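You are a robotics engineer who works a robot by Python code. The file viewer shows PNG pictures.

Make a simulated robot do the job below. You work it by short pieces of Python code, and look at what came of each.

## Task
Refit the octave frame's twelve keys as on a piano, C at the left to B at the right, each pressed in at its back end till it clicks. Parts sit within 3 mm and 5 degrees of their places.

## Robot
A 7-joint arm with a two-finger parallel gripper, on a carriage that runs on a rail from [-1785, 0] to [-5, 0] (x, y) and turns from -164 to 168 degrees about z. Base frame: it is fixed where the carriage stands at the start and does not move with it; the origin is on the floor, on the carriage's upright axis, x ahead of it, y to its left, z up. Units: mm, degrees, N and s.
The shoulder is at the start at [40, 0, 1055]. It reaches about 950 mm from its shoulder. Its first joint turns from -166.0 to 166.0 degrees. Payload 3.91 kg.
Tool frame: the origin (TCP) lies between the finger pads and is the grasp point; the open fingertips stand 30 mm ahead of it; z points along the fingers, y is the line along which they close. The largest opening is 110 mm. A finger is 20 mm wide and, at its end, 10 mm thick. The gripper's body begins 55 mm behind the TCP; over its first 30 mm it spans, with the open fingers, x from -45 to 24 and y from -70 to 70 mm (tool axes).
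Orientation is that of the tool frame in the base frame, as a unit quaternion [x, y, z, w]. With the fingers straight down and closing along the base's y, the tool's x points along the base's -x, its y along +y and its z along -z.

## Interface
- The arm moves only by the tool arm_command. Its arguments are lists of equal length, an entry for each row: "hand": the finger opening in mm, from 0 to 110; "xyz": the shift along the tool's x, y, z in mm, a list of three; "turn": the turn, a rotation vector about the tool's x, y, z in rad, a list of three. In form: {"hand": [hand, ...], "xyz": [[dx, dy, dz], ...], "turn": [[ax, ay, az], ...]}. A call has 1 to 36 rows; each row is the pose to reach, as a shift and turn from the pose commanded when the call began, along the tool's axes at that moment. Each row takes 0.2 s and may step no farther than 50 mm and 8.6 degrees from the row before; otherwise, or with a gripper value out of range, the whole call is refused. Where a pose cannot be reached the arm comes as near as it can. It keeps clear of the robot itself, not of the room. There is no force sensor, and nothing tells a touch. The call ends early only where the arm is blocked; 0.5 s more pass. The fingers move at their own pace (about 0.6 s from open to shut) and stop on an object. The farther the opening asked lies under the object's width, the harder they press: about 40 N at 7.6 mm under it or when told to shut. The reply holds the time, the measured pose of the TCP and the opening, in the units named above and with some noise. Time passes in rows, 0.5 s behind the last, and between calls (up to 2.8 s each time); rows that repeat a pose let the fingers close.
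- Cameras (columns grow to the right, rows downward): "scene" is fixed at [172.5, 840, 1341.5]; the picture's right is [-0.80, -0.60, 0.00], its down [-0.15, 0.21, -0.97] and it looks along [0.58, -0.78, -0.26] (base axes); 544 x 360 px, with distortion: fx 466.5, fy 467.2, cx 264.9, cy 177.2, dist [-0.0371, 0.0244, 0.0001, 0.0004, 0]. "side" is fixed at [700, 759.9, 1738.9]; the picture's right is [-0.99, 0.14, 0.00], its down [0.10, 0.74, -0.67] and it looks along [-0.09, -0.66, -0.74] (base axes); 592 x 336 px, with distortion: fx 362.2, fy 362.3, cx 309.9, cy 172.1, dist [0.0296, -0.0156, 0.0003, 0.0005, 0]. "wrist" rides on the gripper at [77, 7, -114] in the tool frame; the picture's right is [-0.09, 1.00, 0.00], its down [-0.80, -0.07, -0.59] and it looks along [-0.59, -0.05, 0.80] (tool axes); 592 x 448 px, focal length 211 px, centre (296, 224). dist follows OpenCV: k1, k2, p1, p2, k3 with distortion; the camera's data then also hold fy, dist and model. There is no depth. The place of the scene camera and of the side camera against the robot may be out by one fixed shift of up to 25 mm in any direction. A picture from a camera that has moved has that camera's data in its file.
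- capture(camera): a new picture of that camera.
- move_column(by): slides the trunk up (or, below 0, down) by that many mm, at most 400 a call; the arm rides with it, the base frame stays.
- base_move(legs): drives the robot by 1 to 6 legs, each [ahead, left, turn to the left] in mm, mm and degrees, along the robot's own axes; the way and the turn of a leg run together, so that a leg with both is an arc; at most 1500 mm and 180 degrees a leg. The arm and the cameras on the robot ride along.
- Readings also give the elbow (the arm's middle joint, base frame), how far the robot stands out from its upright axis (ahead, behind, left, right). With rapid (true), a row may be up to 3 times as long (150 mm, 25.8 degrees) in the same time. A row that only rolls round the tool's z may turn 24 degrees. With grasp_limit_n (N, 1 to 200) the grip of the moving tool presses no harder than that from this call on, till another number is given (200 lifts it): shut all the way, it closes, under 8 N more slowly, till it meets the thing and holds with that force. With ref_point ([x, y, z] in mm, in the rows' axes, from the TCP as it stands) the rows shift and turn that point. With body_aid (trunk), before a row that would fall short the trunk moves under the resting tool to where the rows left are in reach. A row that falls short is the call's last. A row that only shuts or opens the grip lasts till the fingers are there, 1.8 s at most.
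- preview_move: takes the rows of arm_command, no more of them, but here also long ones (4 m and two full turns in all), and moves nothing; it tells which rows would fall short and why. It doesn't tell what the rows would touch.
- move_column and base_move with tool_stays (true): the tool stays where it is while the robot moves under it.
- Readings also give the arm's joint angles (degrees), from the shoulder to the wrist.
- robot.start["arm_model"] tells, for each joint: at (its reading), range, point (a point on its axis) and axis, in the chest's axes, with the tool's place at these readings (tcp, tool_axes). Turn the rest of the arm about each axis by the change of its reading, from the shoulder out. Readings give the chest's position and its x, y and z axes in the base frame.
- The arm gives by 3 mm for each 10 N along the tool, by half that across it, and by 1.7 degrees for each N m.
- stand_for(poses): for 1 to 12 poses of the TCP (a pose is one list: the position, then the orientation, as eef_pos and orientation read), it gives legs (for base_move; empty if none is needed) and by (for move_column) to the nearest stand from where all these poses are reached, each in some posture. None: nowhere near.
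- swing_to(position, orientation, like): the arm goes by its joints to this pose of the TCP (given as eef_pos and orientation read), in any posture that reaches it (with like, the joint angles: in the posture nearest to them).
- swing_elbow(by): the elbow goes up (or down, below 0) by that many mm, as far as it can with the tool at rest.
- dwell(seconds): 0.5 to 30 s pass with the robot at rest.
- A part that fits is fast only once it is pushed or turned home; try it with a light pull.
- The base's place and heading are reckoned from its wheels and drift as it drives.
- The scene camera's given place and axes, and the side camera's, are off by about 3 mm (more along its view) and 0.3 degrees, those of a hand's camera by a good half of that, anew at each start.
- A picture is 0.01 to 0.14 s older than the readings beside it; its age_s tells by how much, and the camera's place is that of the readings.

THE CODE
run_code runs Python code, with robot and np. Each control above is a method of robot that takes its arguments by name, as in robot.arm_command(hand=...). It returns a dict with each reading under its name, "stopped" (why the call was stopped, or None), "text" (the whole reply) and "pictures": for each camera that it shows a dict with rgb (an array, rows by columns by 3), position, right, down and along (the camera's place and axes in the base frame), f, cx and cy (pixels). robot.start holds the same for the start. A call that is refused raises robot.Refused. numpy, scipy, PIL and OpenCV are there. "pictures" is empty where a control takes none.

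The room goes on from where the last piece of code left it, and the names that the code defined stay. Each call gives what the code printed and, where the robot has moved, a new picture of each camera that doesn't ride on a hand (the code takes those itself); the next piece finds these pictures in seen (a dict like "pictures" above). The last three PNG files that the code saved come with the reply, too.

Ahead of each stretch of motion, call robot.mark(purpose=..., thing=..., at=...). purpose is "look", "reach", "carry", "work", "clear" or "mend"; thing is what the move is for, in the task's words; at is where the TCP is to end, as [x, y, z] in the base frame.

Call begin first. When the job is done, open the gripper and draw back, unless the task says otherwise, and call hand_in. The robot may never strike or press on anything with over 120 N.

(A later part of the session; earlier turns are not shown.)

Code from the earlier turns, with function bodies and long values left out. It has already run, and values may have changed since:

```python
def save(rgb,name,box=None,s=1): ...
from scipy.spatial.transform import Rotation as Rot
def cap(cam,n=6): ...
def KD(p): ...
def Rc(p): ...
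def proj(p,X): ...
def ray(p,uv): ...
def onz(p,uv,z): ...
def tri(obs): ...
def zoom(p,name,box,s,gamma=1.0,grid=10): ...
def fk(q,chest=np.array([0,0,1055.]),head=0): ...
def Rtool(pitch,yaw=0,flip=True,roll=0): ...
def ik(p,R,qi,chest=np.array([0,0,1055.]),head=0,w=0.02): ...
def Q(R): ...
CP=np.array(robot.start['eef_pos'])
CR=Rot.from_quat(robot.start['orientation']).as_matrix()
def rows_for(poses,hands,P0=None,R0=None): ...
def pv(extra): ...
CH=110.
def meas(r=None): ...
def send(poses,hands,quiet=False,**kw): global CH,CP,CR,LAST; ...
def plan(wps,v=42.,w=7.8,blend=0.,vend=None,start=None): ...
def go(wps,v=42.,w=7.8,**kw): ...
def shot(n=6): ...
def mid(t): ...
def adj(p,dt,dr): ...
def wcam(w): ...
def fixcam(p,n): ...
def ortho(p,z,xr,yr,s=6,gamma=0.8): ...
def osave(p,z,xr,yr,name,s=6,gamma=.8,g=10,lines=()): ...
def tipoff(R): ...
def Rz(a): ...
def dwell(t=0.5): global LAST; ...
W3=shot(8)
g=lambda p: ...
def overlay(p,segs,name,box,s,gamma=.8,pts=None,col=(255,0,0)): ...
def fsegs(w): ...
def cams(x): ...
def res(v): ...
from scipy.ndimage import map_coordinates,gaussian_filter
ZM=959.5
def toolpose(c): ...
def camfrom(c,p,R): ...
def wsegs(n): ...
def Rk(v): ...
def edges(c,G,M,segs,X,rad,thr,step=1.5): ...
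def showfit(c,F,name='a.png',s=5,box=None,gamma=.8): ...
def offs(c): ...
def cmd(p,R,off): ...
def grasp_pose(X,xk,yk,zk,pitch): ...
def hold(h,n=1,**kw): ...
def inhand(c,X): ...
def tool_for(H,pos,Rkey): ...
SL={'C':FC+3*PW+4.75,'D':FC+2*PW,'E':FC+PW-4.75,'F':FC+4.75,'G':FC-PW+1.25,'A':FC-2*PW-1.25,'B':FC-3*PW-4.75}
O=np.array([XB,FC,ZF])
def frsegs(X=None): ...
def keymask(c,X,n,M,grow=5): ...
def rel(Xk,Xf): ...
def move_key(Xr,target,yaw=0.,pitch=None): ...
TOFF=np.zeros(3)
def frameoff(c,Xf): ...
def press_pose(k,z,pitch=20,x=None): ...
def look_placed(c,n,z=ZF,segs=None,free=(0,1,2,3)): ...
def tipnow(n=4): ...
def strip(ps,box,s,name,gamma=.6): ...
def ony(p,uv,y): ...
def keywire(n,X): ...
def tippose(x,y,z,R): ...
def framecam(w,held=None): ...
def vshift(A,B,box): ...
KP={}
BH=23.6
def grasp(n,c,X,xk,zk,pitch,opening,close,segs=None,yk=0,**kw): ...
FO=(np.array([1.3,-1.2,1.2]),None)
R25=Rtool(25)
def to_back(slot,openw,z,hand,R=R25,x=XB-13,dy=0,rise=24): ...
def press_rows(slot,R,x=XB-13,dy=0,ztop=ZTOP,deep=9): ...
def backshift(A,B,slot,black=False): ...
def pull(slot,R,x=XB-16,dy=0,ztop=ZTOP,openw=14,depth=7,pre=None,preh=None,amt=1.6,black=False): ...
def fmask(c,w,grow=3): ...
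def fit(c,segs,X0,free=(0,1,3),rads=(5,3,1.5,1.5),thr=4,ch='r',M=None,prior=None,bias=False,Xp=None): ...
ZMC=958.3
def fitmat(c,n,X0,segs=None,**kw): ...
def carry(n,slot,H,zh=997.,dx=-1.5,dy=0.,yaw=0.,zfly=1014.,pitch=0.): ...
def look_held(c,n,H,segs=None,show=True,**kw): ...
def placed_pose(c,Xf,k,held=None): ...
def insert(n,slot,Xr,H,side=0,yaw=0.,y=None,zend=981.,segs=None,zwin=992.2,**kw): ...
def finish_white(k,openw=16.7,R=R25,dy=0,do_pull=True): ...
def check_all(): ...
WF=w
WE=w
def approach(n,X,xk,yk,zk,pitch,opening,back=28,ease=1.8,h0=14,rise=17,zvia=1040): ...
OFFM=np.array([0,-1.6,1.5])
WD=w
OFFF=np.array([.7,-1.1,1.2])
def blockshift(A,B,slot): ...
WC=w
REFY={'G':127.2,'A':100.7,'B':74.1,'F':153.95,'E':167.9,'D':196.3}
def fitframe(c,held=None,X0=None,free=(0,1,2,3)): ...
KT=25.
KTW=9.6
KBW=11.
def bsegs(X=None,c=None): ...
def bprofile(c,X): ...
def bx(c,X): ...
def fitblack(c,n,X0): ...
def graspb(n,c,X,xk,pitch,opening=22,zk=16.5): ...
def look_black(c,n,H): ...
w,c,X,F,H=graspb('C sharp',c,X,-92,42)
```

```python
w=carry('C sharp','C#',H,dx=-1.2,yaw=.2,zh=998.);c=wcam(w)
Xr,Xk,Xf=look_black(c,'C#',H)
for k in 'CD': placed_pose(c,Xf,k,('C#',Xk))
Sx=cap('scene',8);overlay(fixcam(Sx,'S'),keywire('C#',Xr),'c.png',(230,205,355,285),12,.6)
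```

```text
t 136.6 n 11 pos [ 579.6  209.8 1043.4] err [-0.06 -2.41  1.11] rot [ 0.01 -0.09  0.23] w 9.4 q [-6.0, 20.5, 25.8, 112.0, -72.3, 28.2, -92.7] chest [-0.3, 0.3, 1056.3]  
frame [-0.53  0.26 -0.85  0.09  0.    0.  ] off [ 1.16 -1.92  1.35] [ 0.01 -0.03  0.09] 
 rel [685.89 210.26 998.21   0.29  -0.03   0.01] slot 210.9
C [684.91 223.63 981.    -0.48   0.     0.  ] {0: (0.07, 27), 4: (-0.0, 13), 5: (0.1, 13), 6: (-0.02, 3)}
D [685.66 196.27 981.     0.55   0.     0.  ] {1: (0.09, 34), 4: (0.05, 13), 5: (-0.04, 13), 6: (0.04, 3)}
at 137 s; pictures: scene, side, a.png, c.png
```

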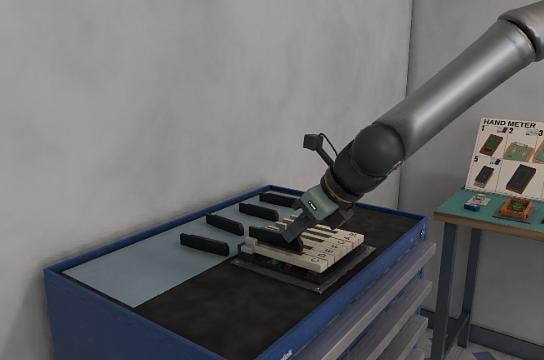

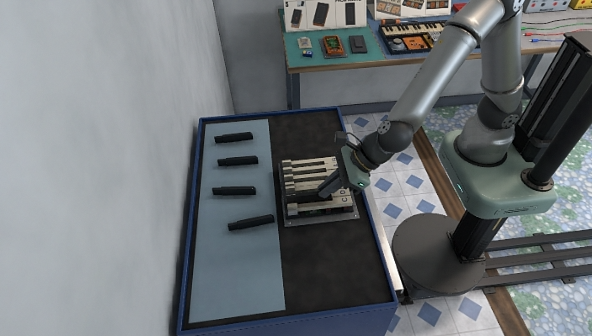

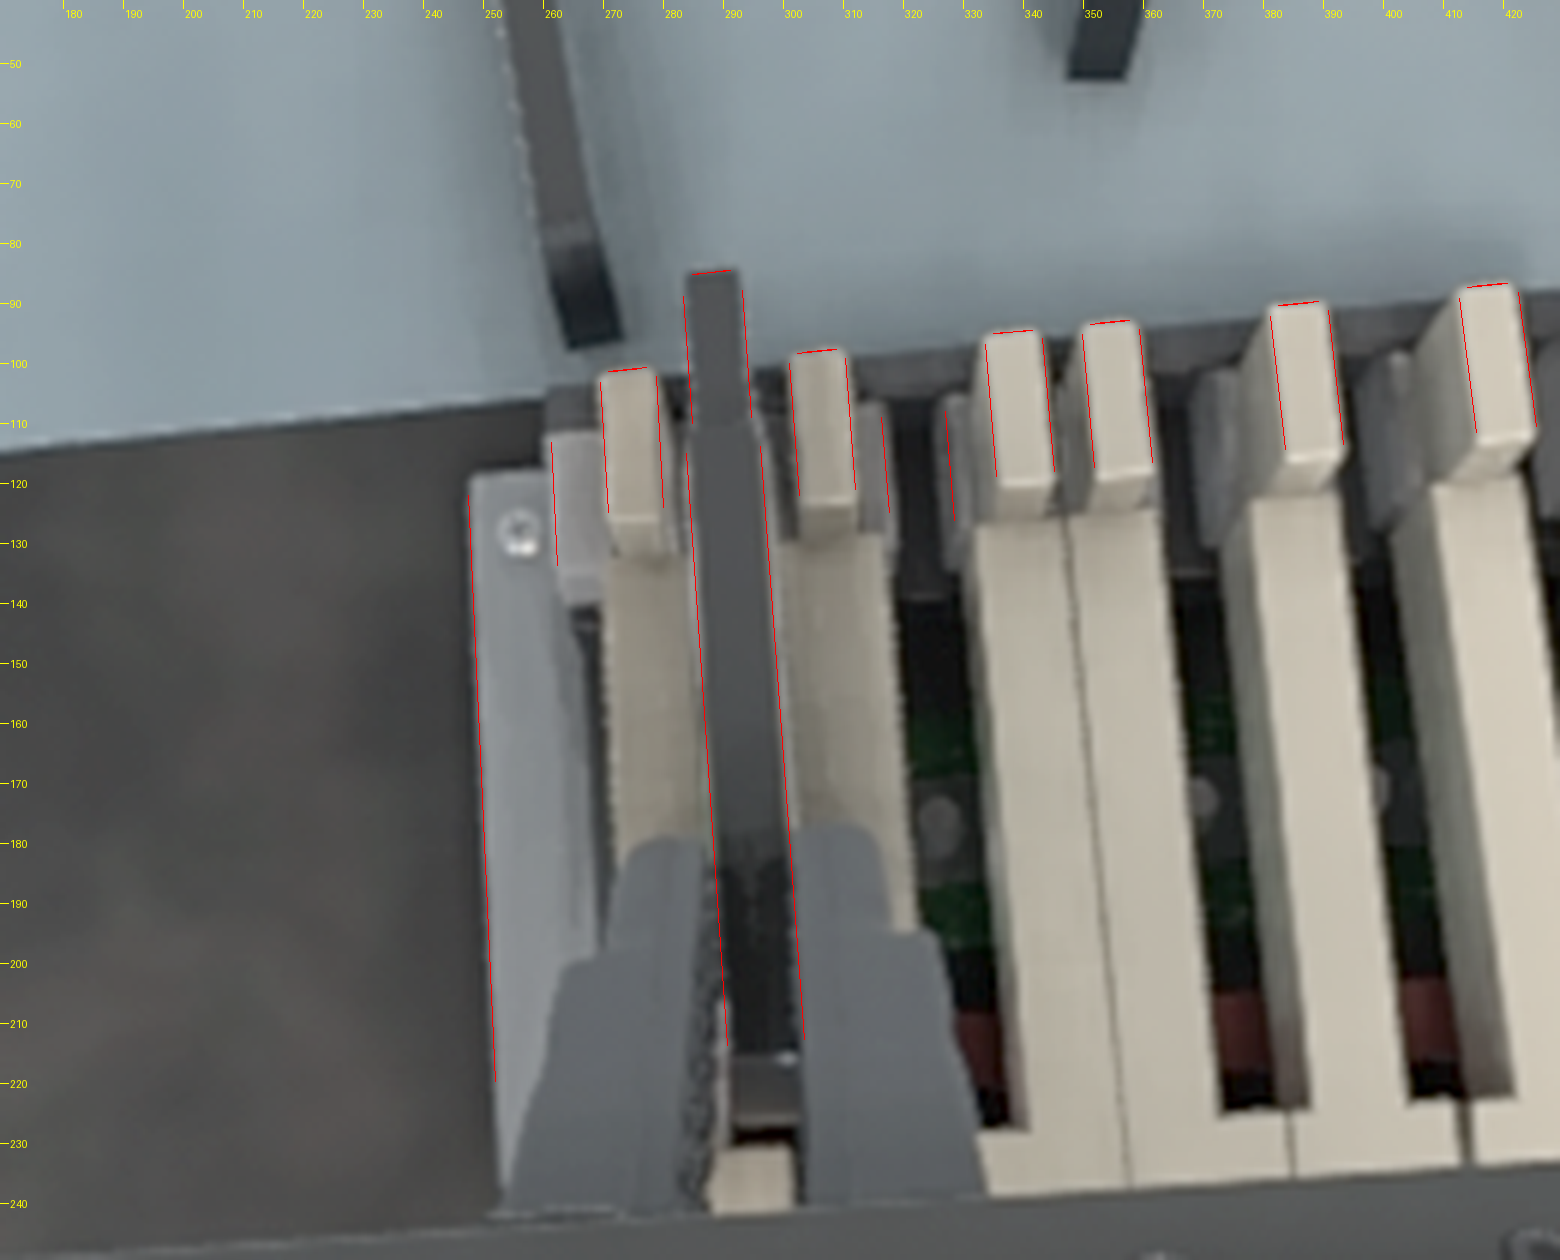

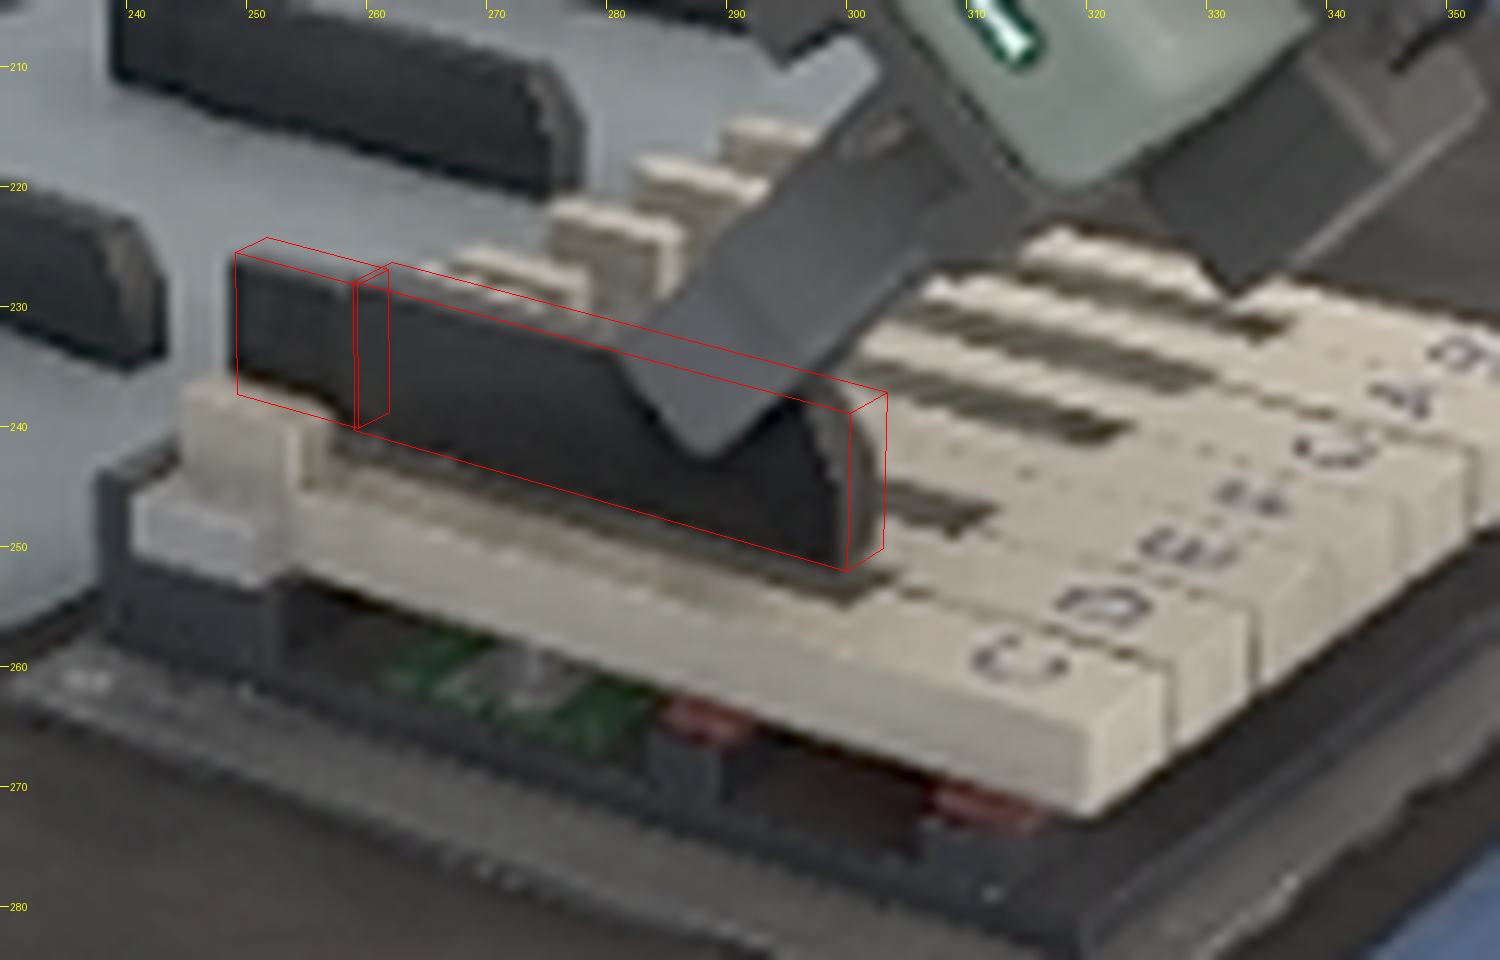

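```python
REFY['C']=223.8;SL['C#']=210.75
def insert_black(n,Xr,H,yaw,zend=981.5):
    y=SL[n]
    ps=[move_key(Xr,[685.4,y,996.3],yaw,0),move_key(Xr,[685.4,y,992],yaw,0),move_key(Xr,[685.4,y,986],yaw,0),move_key(Xr,[686.,y,zend],yaw,0)]
    send(ps,[CH]*4);w=shot(6);c=wcam(w);return (w,c)+look_black(c,n,H)
w,c,Xr,Xk,Xf=insert_black('C#',Xr,H,0.)
Sx=cap('scene',8);overlay(fixcam(Sx,'S'),keywire('C#',Xr),'c.png',(230,205,355,285),12,.6)
```

```text
t 137.6 n 4 pos [ 578.6  213.4 1030.4] err [-1.21  0.16  4.77] rot [-0.07 -0.23 -0.24] w 9.5 q [-7.8, 21.8, 24.3, 112.9, -76.6, 28.0, -87.4] chest [-0.3, -0.1, 1054.7]  
frame [ 1.07 -0.46  0.25  0.22  0.    0.  ] off [-0.93 -1.41  3.03] [-0.08 -0.17 -0.25] 
 rel [684.02 210.56 983.43  -0.34  -0.14  -0.08] slot 210.75
at 138 s; pictures: scene, side, a.png, c.png
```

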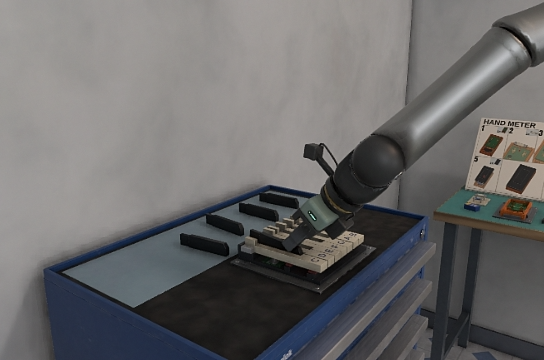

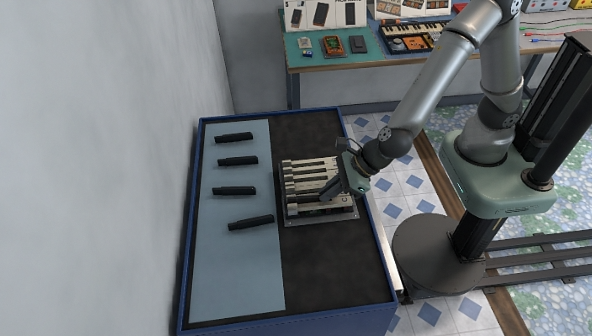

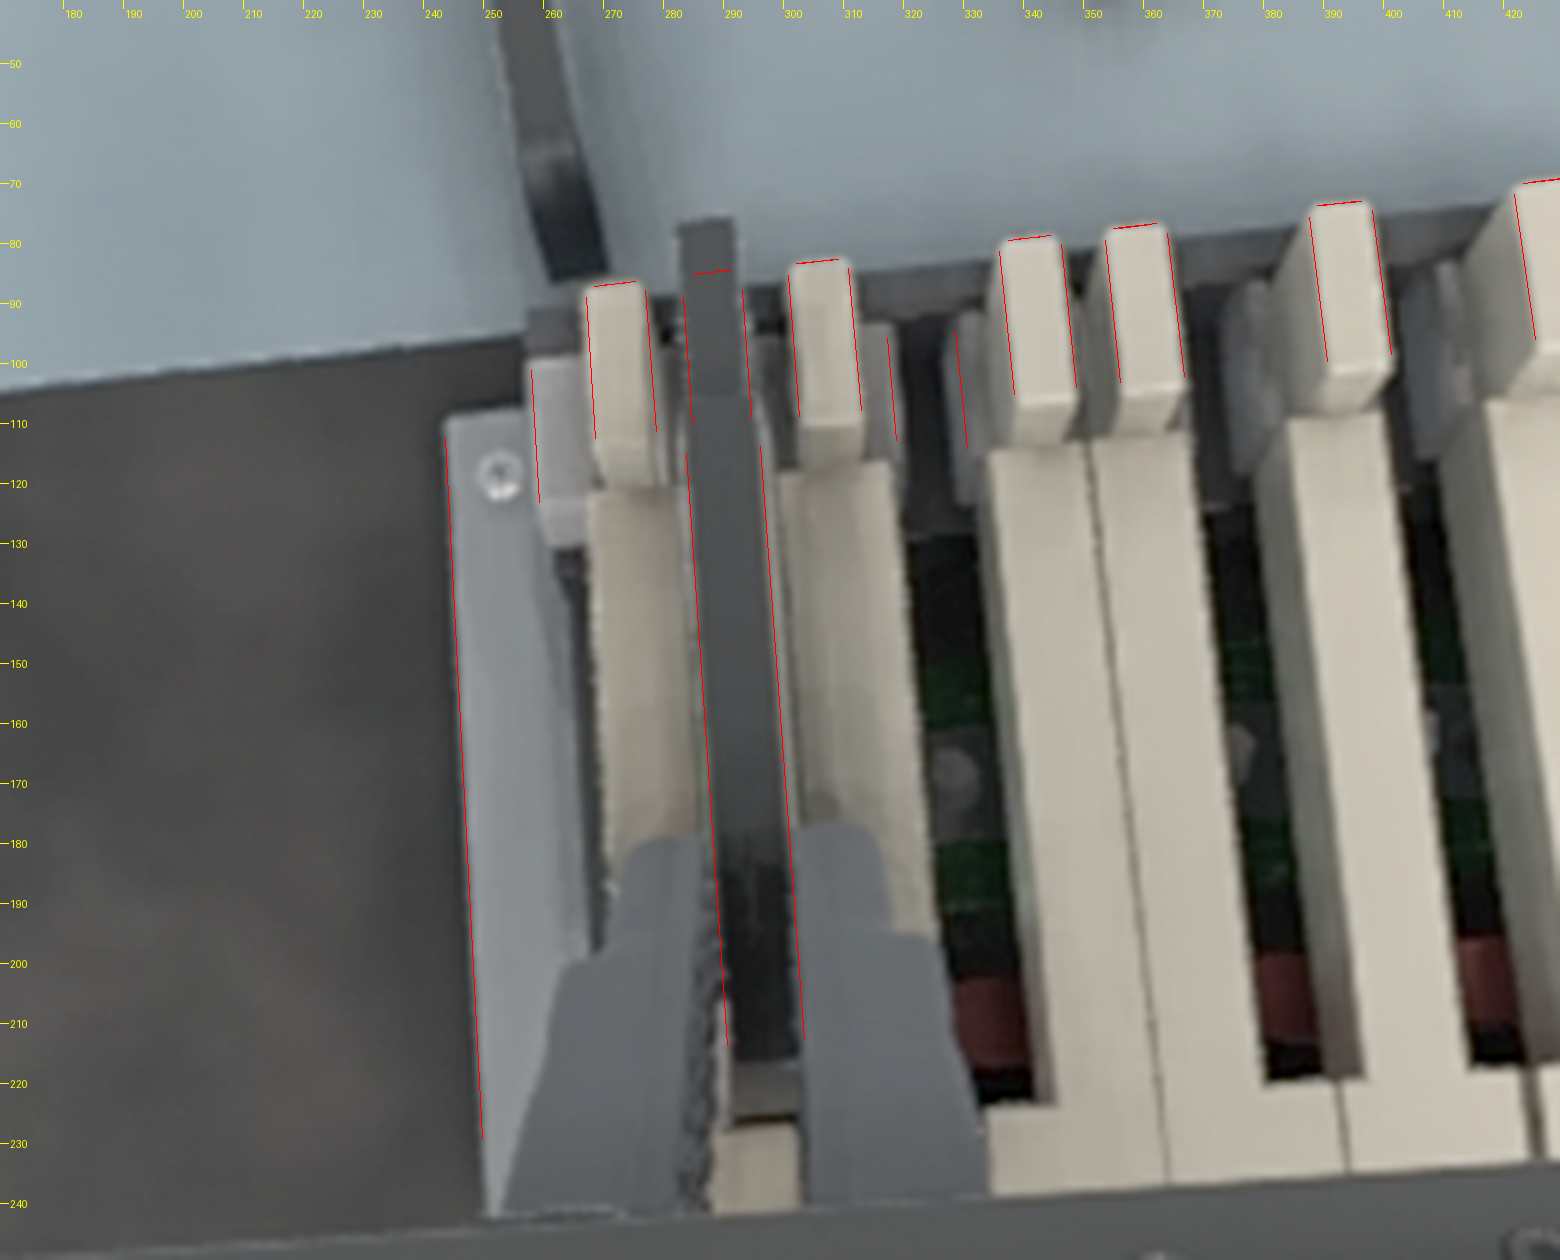

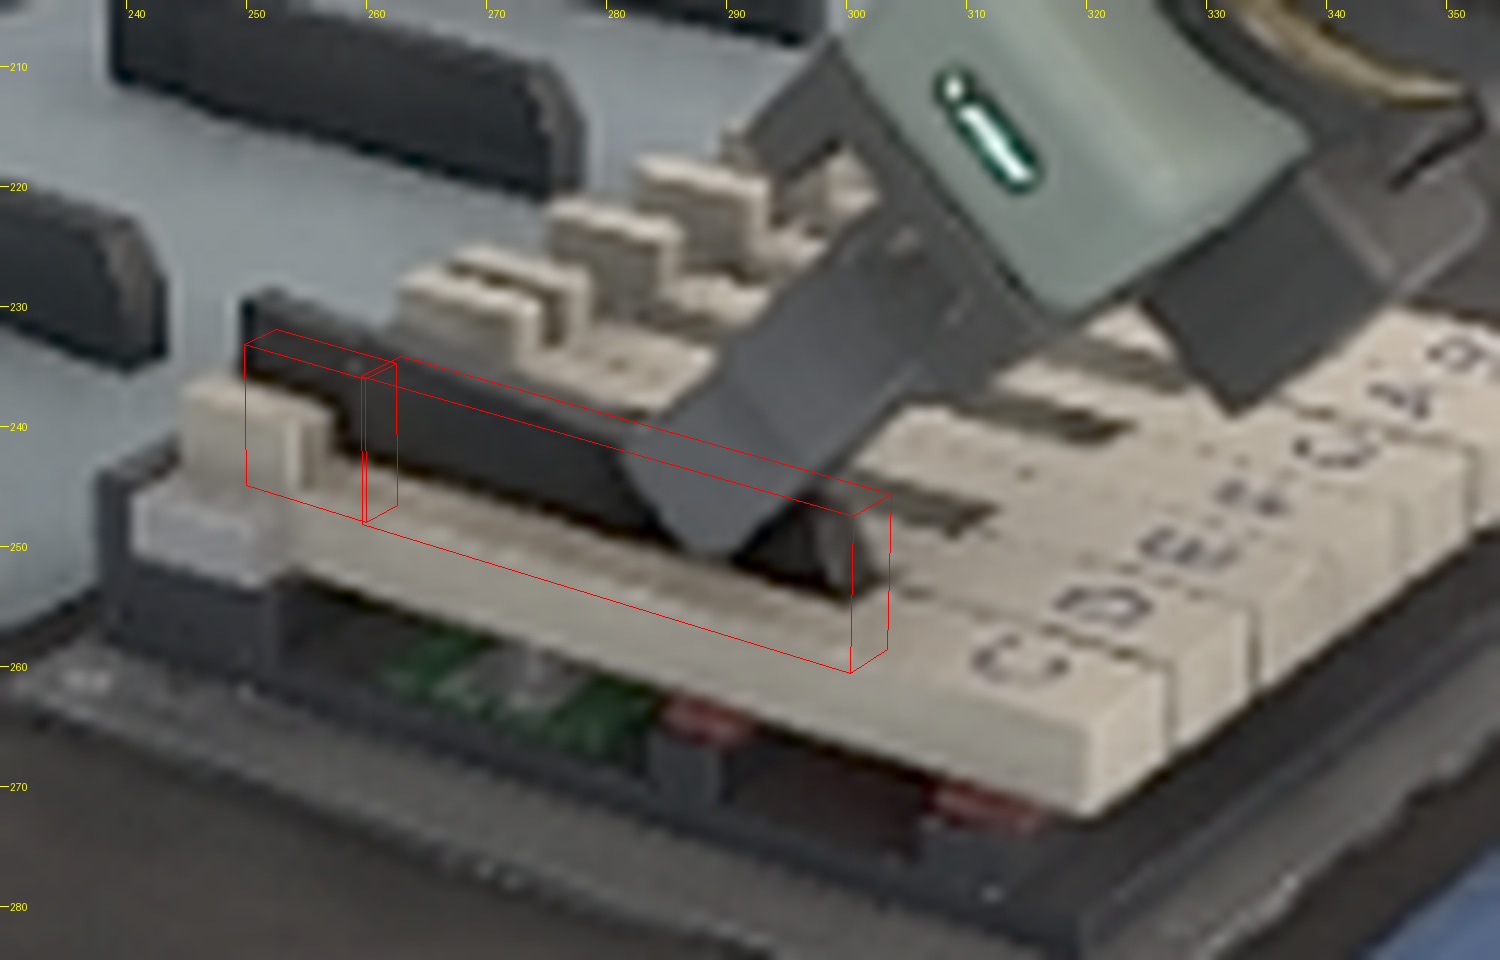

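```python
def framecam(w,held=None):
    c=wcam(w);Xf,Ff=fitframe(c,held);R=Rk(Xf[3:6]);q=dict(c)
    q['position']=R.T@(c['position']-Xf[:3])+O;q['right'],q['down'],q['along']=Rc(c)@R
    return q,Ff
cf,_=framecam(w,('C#',Xk));print(cf['position'])
zoom(w,'a.png',(255,65,325,135),16,.55)
zoom(w,'b.png',(265,195,325,245),16,.45)
zoom(Sx,'c.png',(235,220,305,260),20,.45)
cs=fixcam(Sx,'S')
print(tri([(cf,(287.2,76.2)),(cs,(251,229.3))]))
```

```text
[ 556.95  205.72 1163.61]
(array([ 685.08,  210.39, 1013.71]), [array([0.3, 0.8]), array([-0.2, -0.2])])
at 138 s; pictures: a.png, b.png, c.png
```

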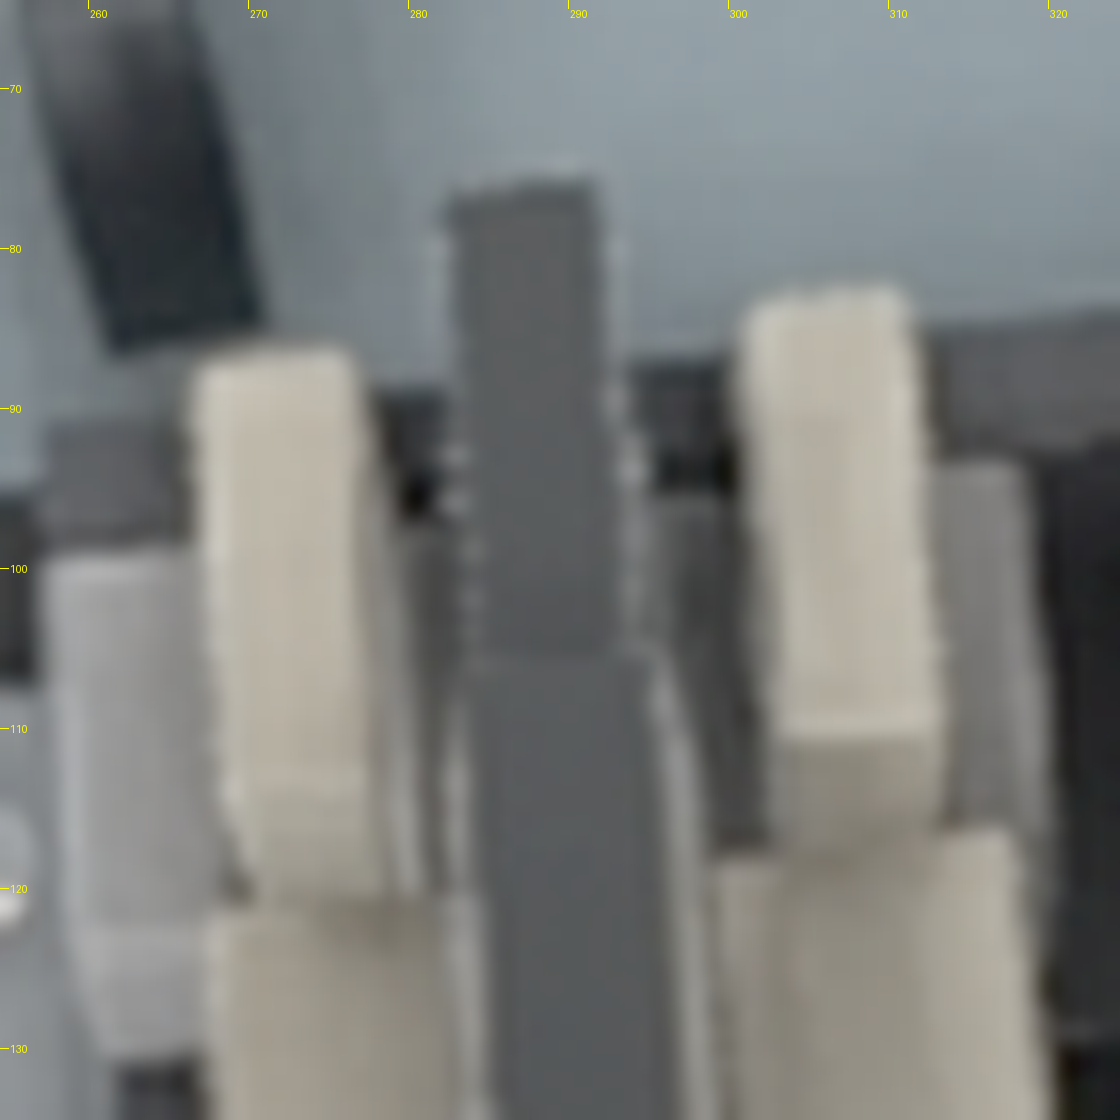

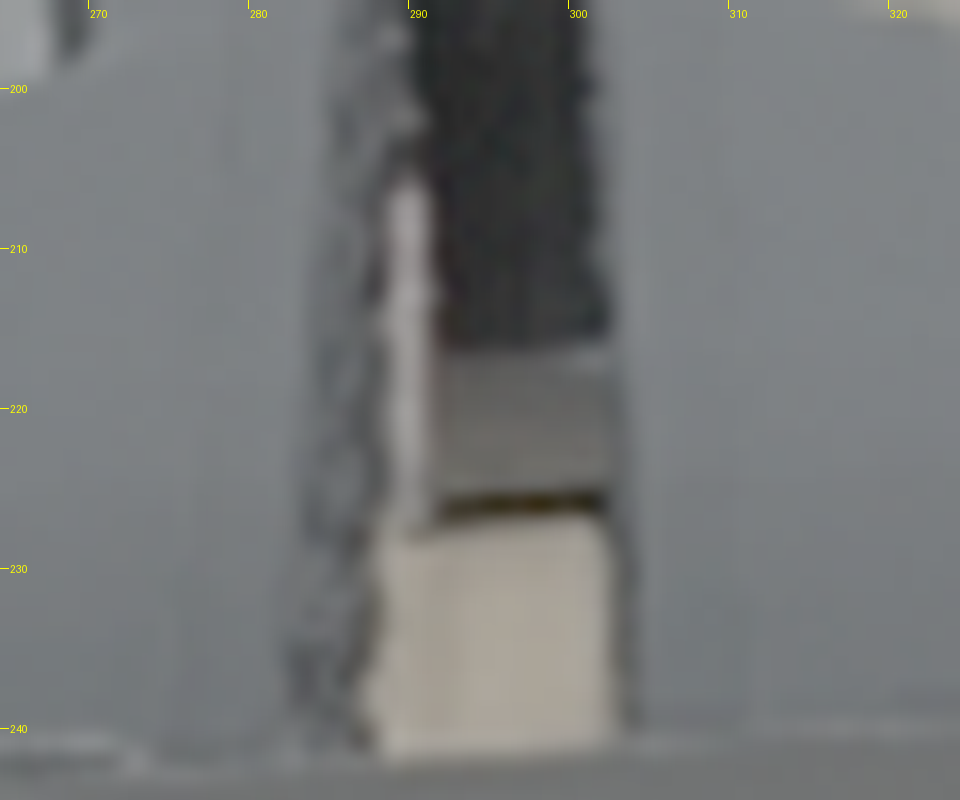

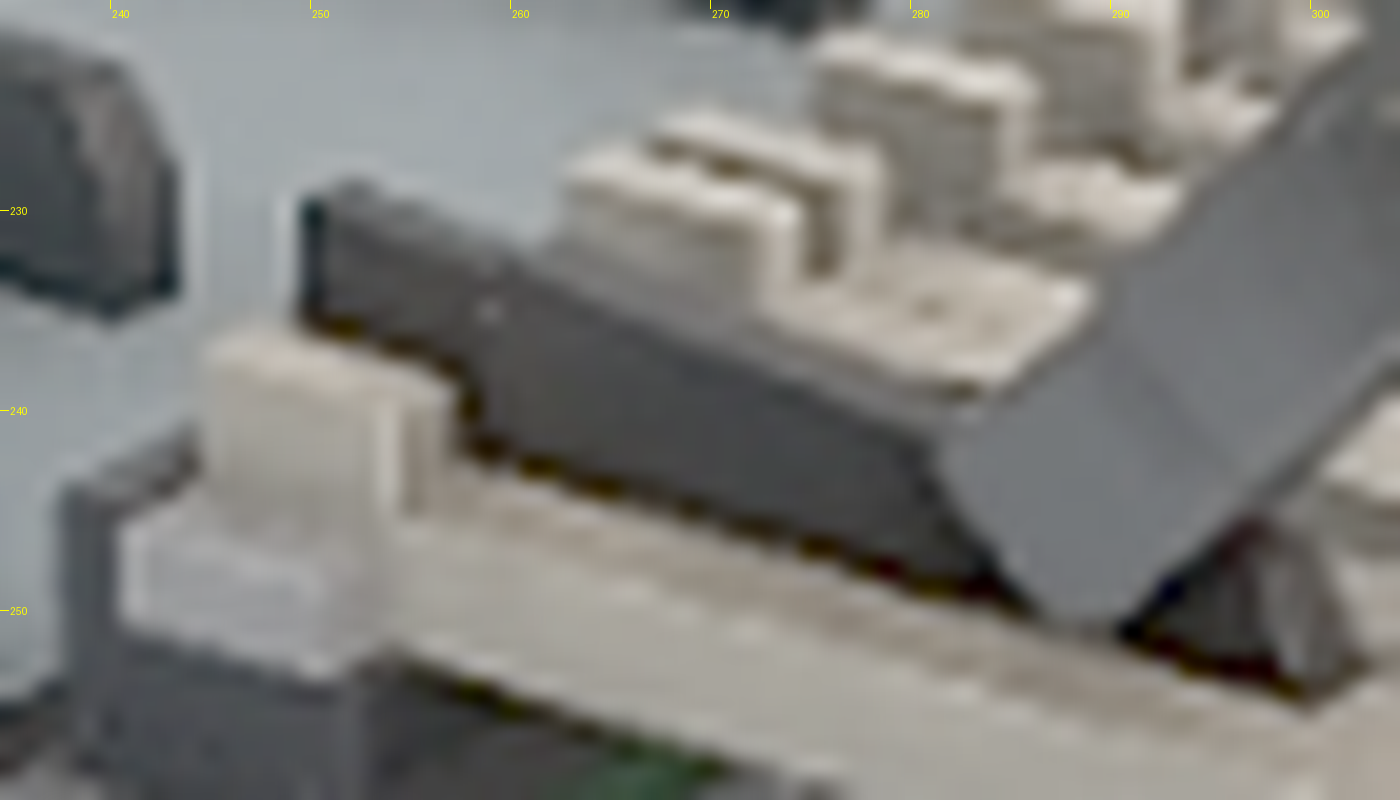

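```python
Xr=np.array([688.4,210.4,988.4,-.2,-4.6,0])
robot.mark(purpose='mend',thing='black key for C sharp',at=[float(v) for v in CP+[0,0,0]])
ps=[move_key(Xr,[687.2,210.6,990.8],0,-4.6),move_key(Xr,[685.0,210.7,990.8],0,-4.6),move_key(Xr,[684.6,210.7,986.5],0,-2.5),move_key(Xr,[685.2,210.7,981.7],0,0)]
print([p-CP for p,R in ps])
send(ps,[CH]*4)
w=shot(8);cf,Ff=framecam(w,('C#',Xk));p,R=toolpose(cf);print('off',p-CP,np.degrees(Rot.from_matrix(R@CR.T).as_rotvec()))
Xn=np.array([685.8,210.7,981.7,0,0,0])
overlay(cf,Ff['segs']+[(a+Xn[:3],b+Xn[:3]) for a,b,_,_ in bsegs()],'a.png',(230,50,370,250),7,.6)
Sx=cap('scene',8);overlay(fixcam(Sx,'S'),keywire('C#',Xn),'c.png',(230,205,355,285),12,.6)
```

```text
[array([-1.21, -0.18,  2.4 ]), array([-3.41, -0.08,  2.4 ]), array([-2.37, -0.08,  2.05]), array([ 0.13, -0.08,  1.89])]
t 138.8 n 4 pos [ 581.3  212.8 1028.8] err [ 1.37 -0.36  1.28] rot [-0.23 -0.08 -0.38] w 9.4 q [-4.3, 23.0, 28.1, 109.8, -65.0, 30.4, -99.9] chest [-0.1, -1.0, 1054.4]  
off [ 1.23 -0.87  1.4 ] [-0.22 -0.17 -0.4 ]
at 139 s; pictures: scene, side, a.png, c.png
```

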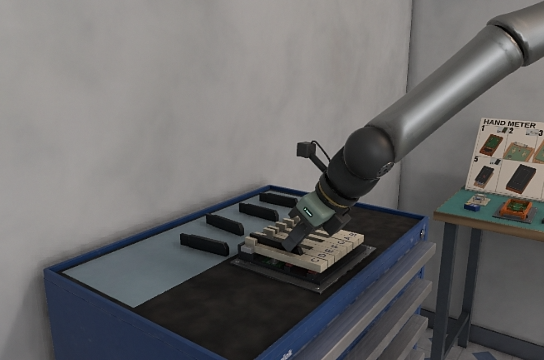

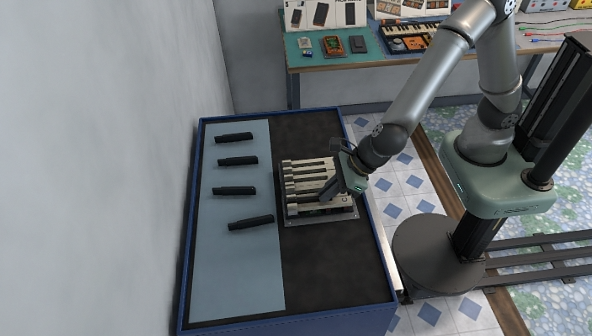

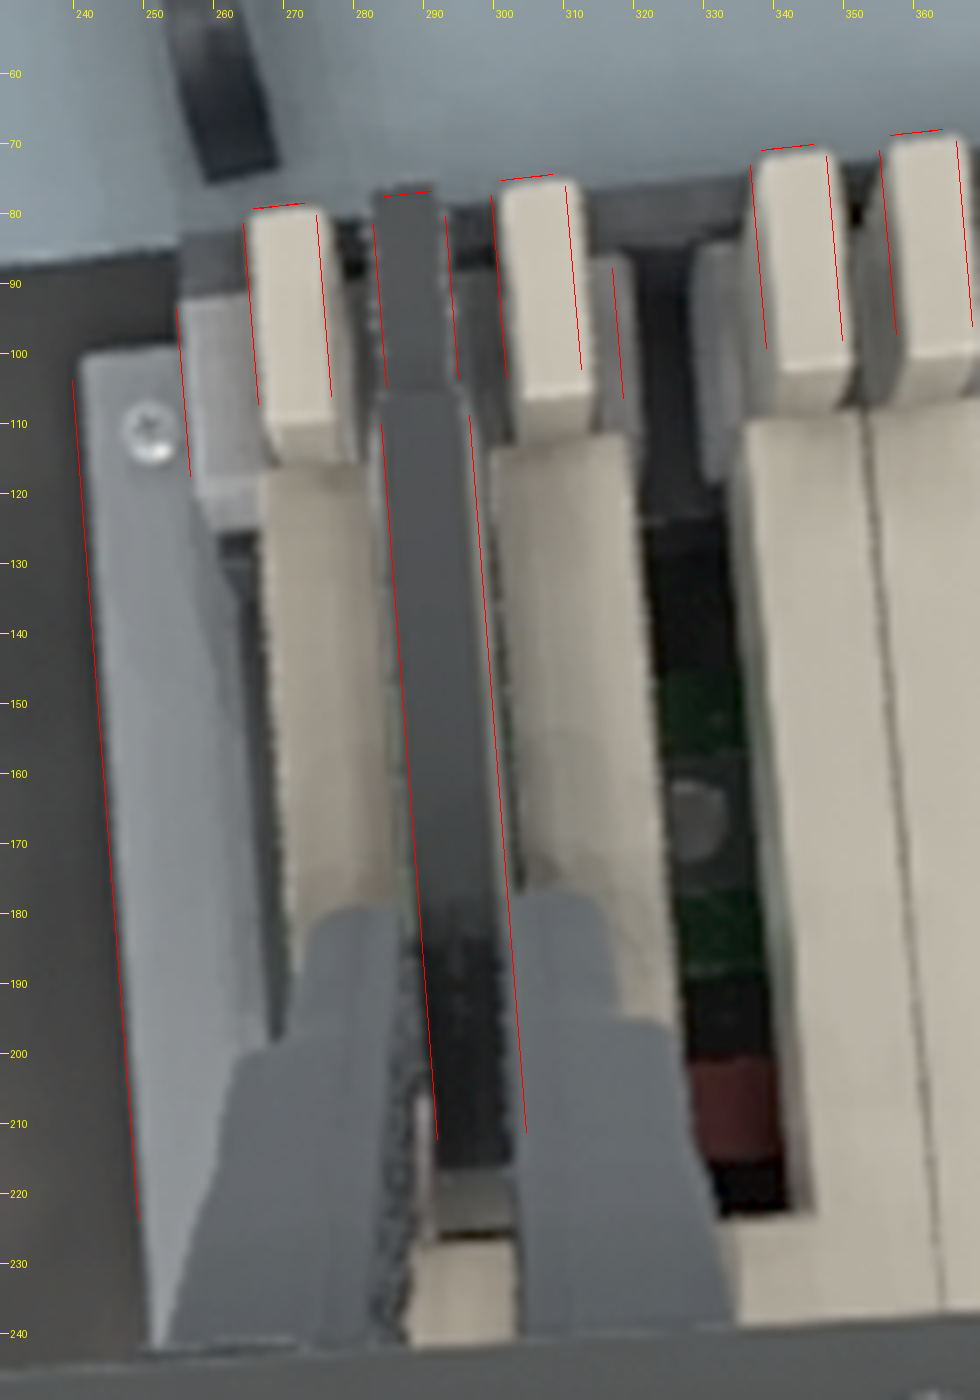

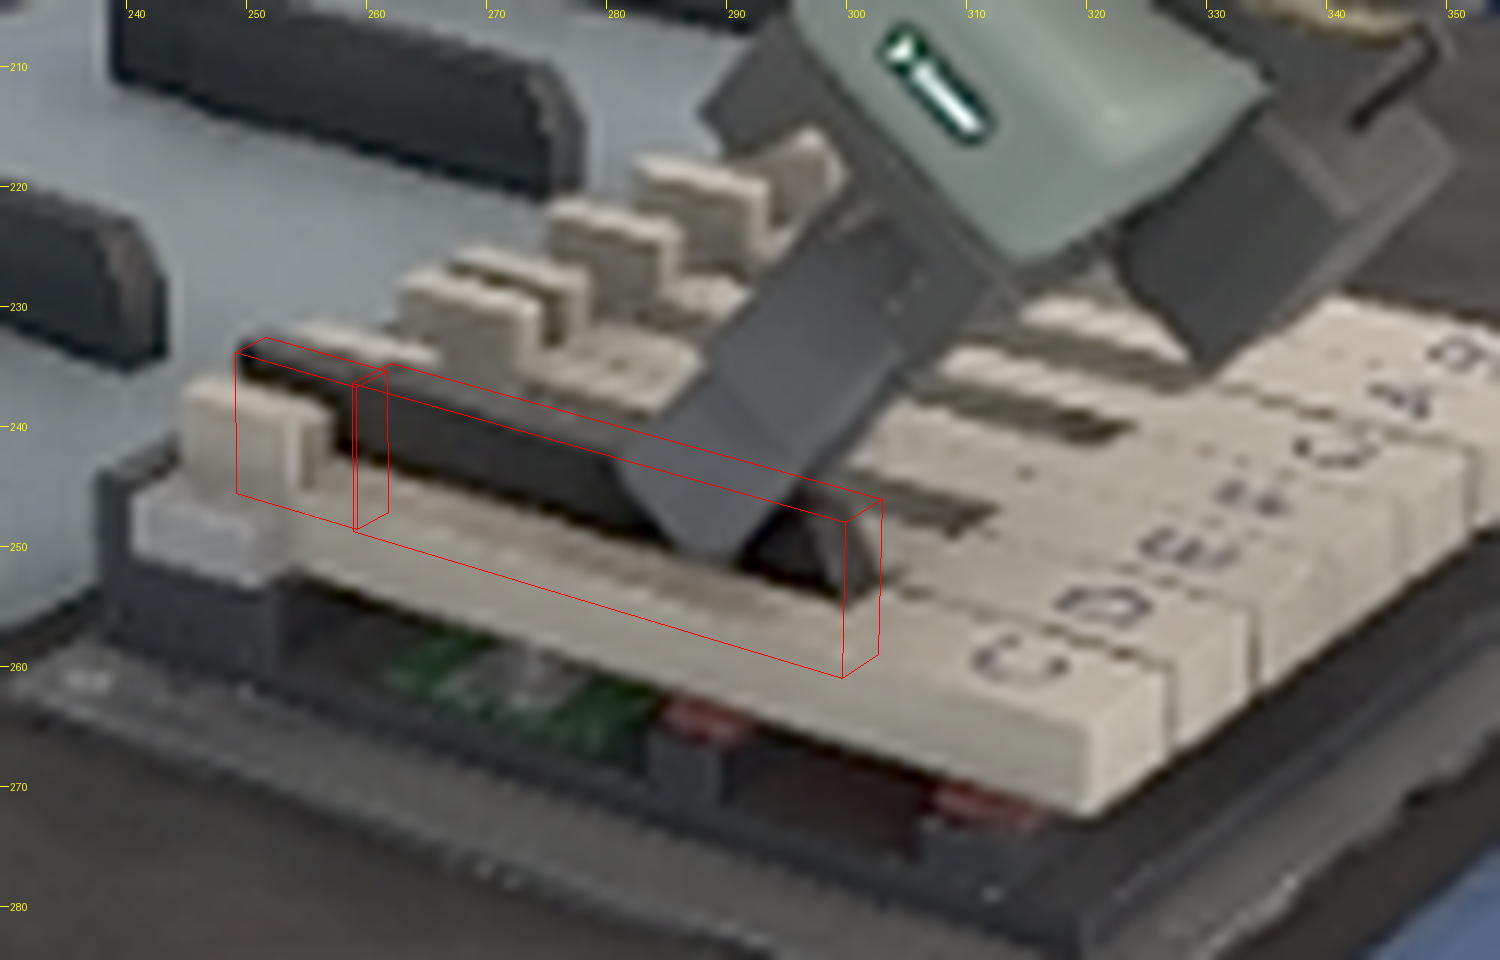

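```python
print(CP,CH,CR)
print(OFFM,OFFF,TOFF,FO,KP)
w=shot(6);zoom(w,(150,20,450,300),4,'a.png') if False else None
```

```text
[ 579.93  213.16 1027.52] 2 [[ 0.79 -0.    0.61]
 [ 0.   -1.   -0.01]
 [ 0.61  0.01 -0.79]]
[ 0.  -1.6  1.5] [ 0.7 -1.1  1.2] [0. 0. 0.] (array([ 1.3, -1.2,  1.2]), None) {'A': array([908.55,  89.04, 959.5 ,   3.38,   0.  ,   0.  ]), 'D': array([902.88, 174.66, 959.5 ,  -1.88,   0.  ,   0.  ]), 'C': array([895.34, -25.13, 959.39,   0.88,   0.  ,   0.  ]), 'F': array([ 906. , -109.2,  959.5,    1.5,    0. ,    0. ]), 'B': array([896.5, 283.5, 959.5,   0. ,   0. ,   0. ]), 'E': array([849. , 326.3, 959.5,  -2.6,   0. ,   0. ]), 'K1': array([898. , 375.2, 959.5,   0.3,   0. ,   0. ]), 'K2': array([835. , 247.6, 959.5,   6.2,   0. ,   0. ]), 'K3': array([878.2, 128.3, 959.5,  -5.6,   0. ,   0. ]), 'K4': array([866.5,  22.2, 959.5,  -1.5,   0. ,   0. ]), 'K5': array([878.3, -74. , 959.5,   2. ,   0. ,   0. ])}
at 139 s; pictures: none, as the robot has not moved
```

```python
w=shot(8);zoom(w,'a.png',(150,20,450,300),4,.6)
S=cap('scene',10);cs=fixcam(S,'S');uv=proj(cs,[[600,150,990]])[0];print(uv)
zoom(S,'b.png',(int(uv[0])-90,int(uv[1])-70,int(uv[0])+90,int(uv[1])+50),7,.7)
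D=cap('side',10);cd=fixcam(D,'D');uv=proj(cd,[[700,150,990]])[0];print(uv)
zoom(D,'c.png',(int(uv[0])-100,int(uv[1])-80,int(uv[0])+100,int(uv[1])+70),6,.7)
print(REFY)
```

```text
[306.24 241.18]
[279.36 185.77]
{'G': 127.2, 'A': 100.7, 'B': 74.1, 'F': 153.95, 'E': 167.9, 'D': 196.3, 'C': 223.8}
at 139 s; pictures: a.png, b.png, c.png
```

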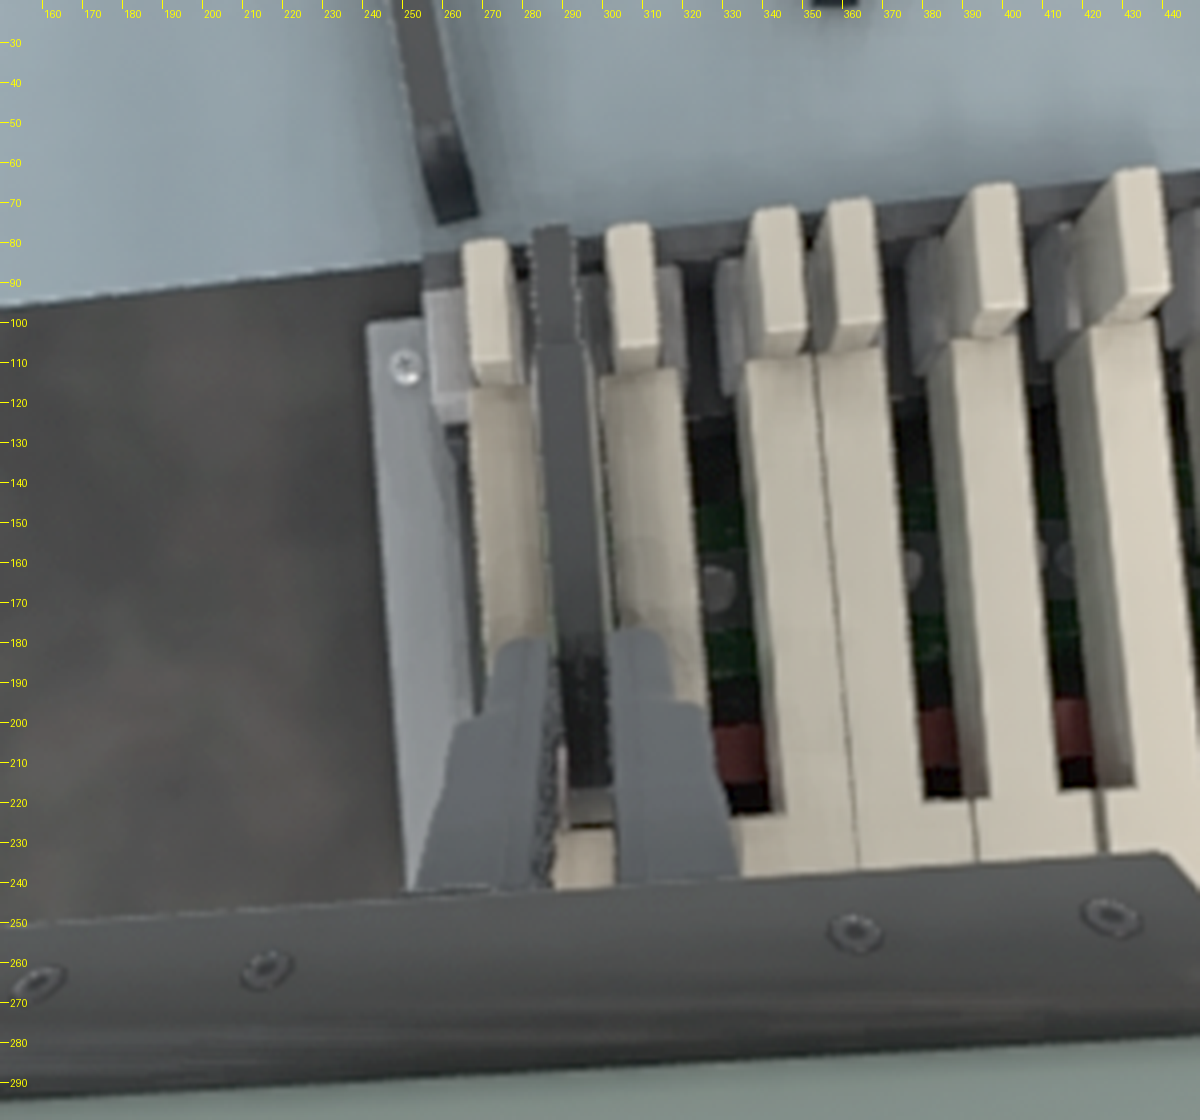

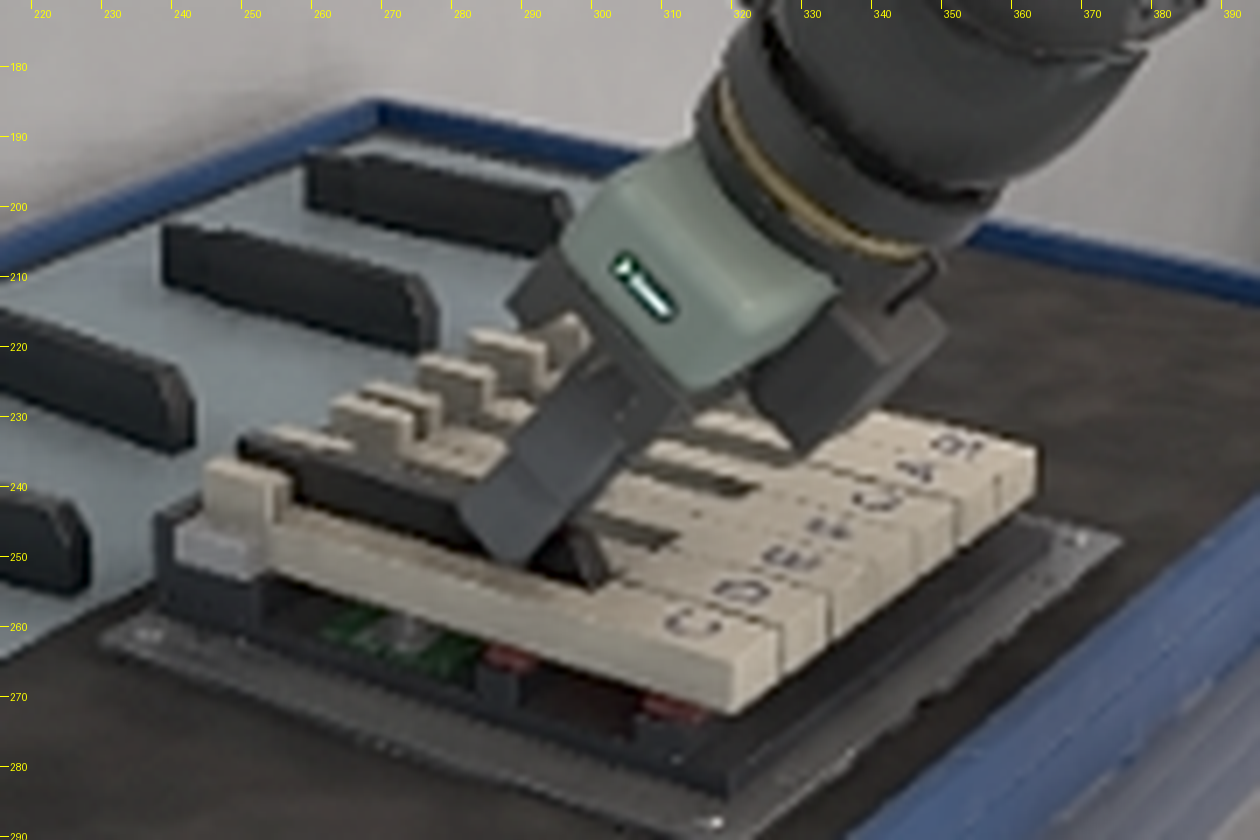

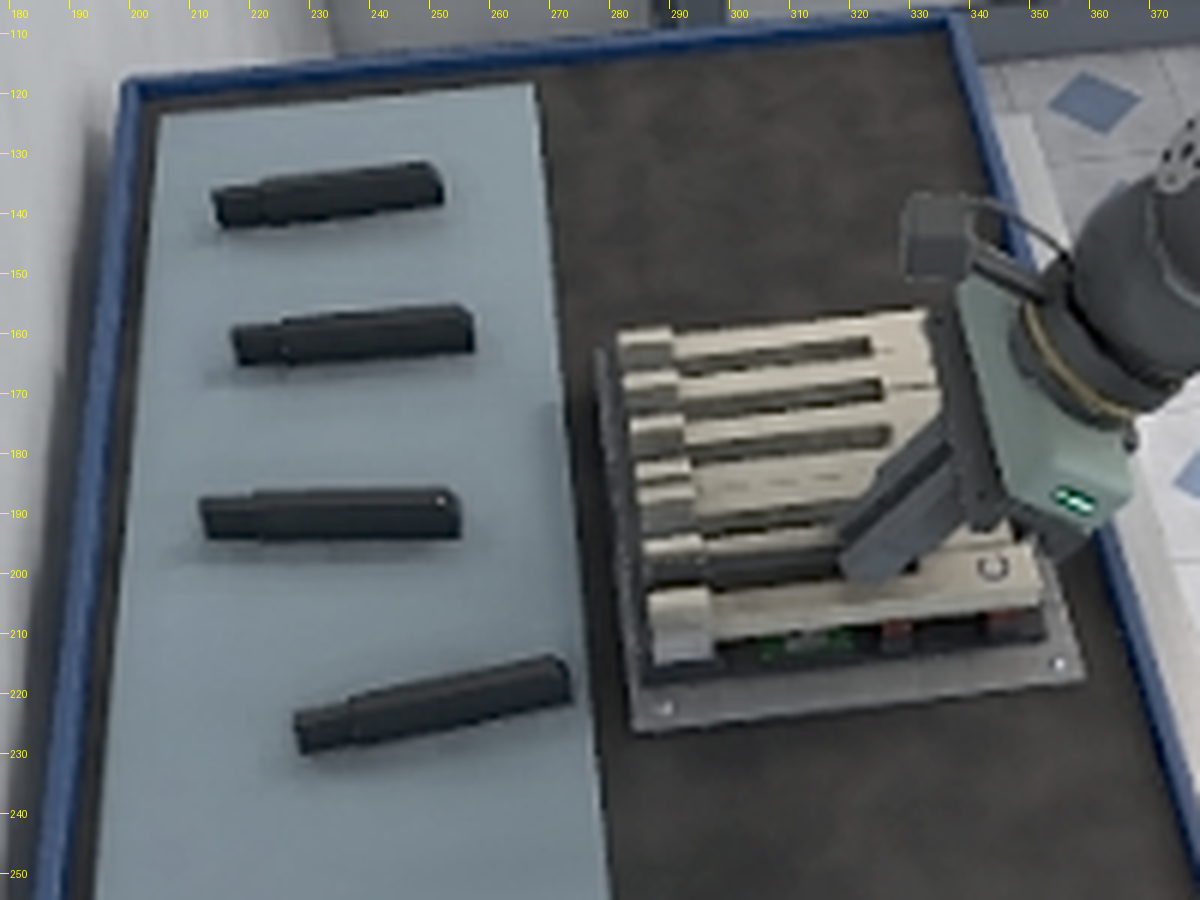

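```python
XP=658.5
def finish_black(k,openw=16):
    A=cap('scene',10)
    p1,h1=to_back(k,openw,1013,0,R=R25,x=XP,rise=22)
    robot.mark(purpose='work',thing='back end of key '+k,at=[float(v) for v in tippose(XP,SL[k],1006,R25)[0]])
    p2=press_rows(k,R25,x=XP,ztop=1006)
    t=robot.preview_move(**rows_for(p1+p2,h1+[0]*len(p2)))['text']
    if 'every row' not in t: print(t);return None
    print([(np.round(p+tipoff(R)+FO[0],1).tolist(),round(h,1)) for (p,R),h in zip(p1,h1)])
    send(p1+p2,h1+[0]*len(p2),grasp_limit_n=200)
    B=cap('scene',10);print('drop px',backshift(A,B,k,True))
    return A,B
A,B=finish_black('C#')
w=shot(8);zoom(w,'a.png',(200,60,420,260),5,.6)
zoom(A,'b.png',(230,200,330,280),10,.7);zoom(B,'c.png',(230,200,330,280),10,.7)
```

```text
[([591.5, 211.8, 998.8], 16), ([591.5, 211.8, 1011.3], 16.0), ([608.9, 211.8, 1018.3], 16.0), ([629.0, 211.3, 1017.9], 8.5), ([649.0, 210.8, 1016.8], 0.0), ([658.5, 210.8, 1013.0], 0.0)]
t 141.9 n 12 pos [ 654.3  210.6 1041.2] err [ 0.72 -1.35  0.98] rot [ 0.02  0.04 -0.11] w 0.3 q [3.2, 36.3, 37.4, 85.9, -44.0, 47.5, -129.9] chest [-0.2, -1.0, 1054.3]  
drop px 0.77
at 142 s; pictures: scene, side, a.png, b.png, c.png
```

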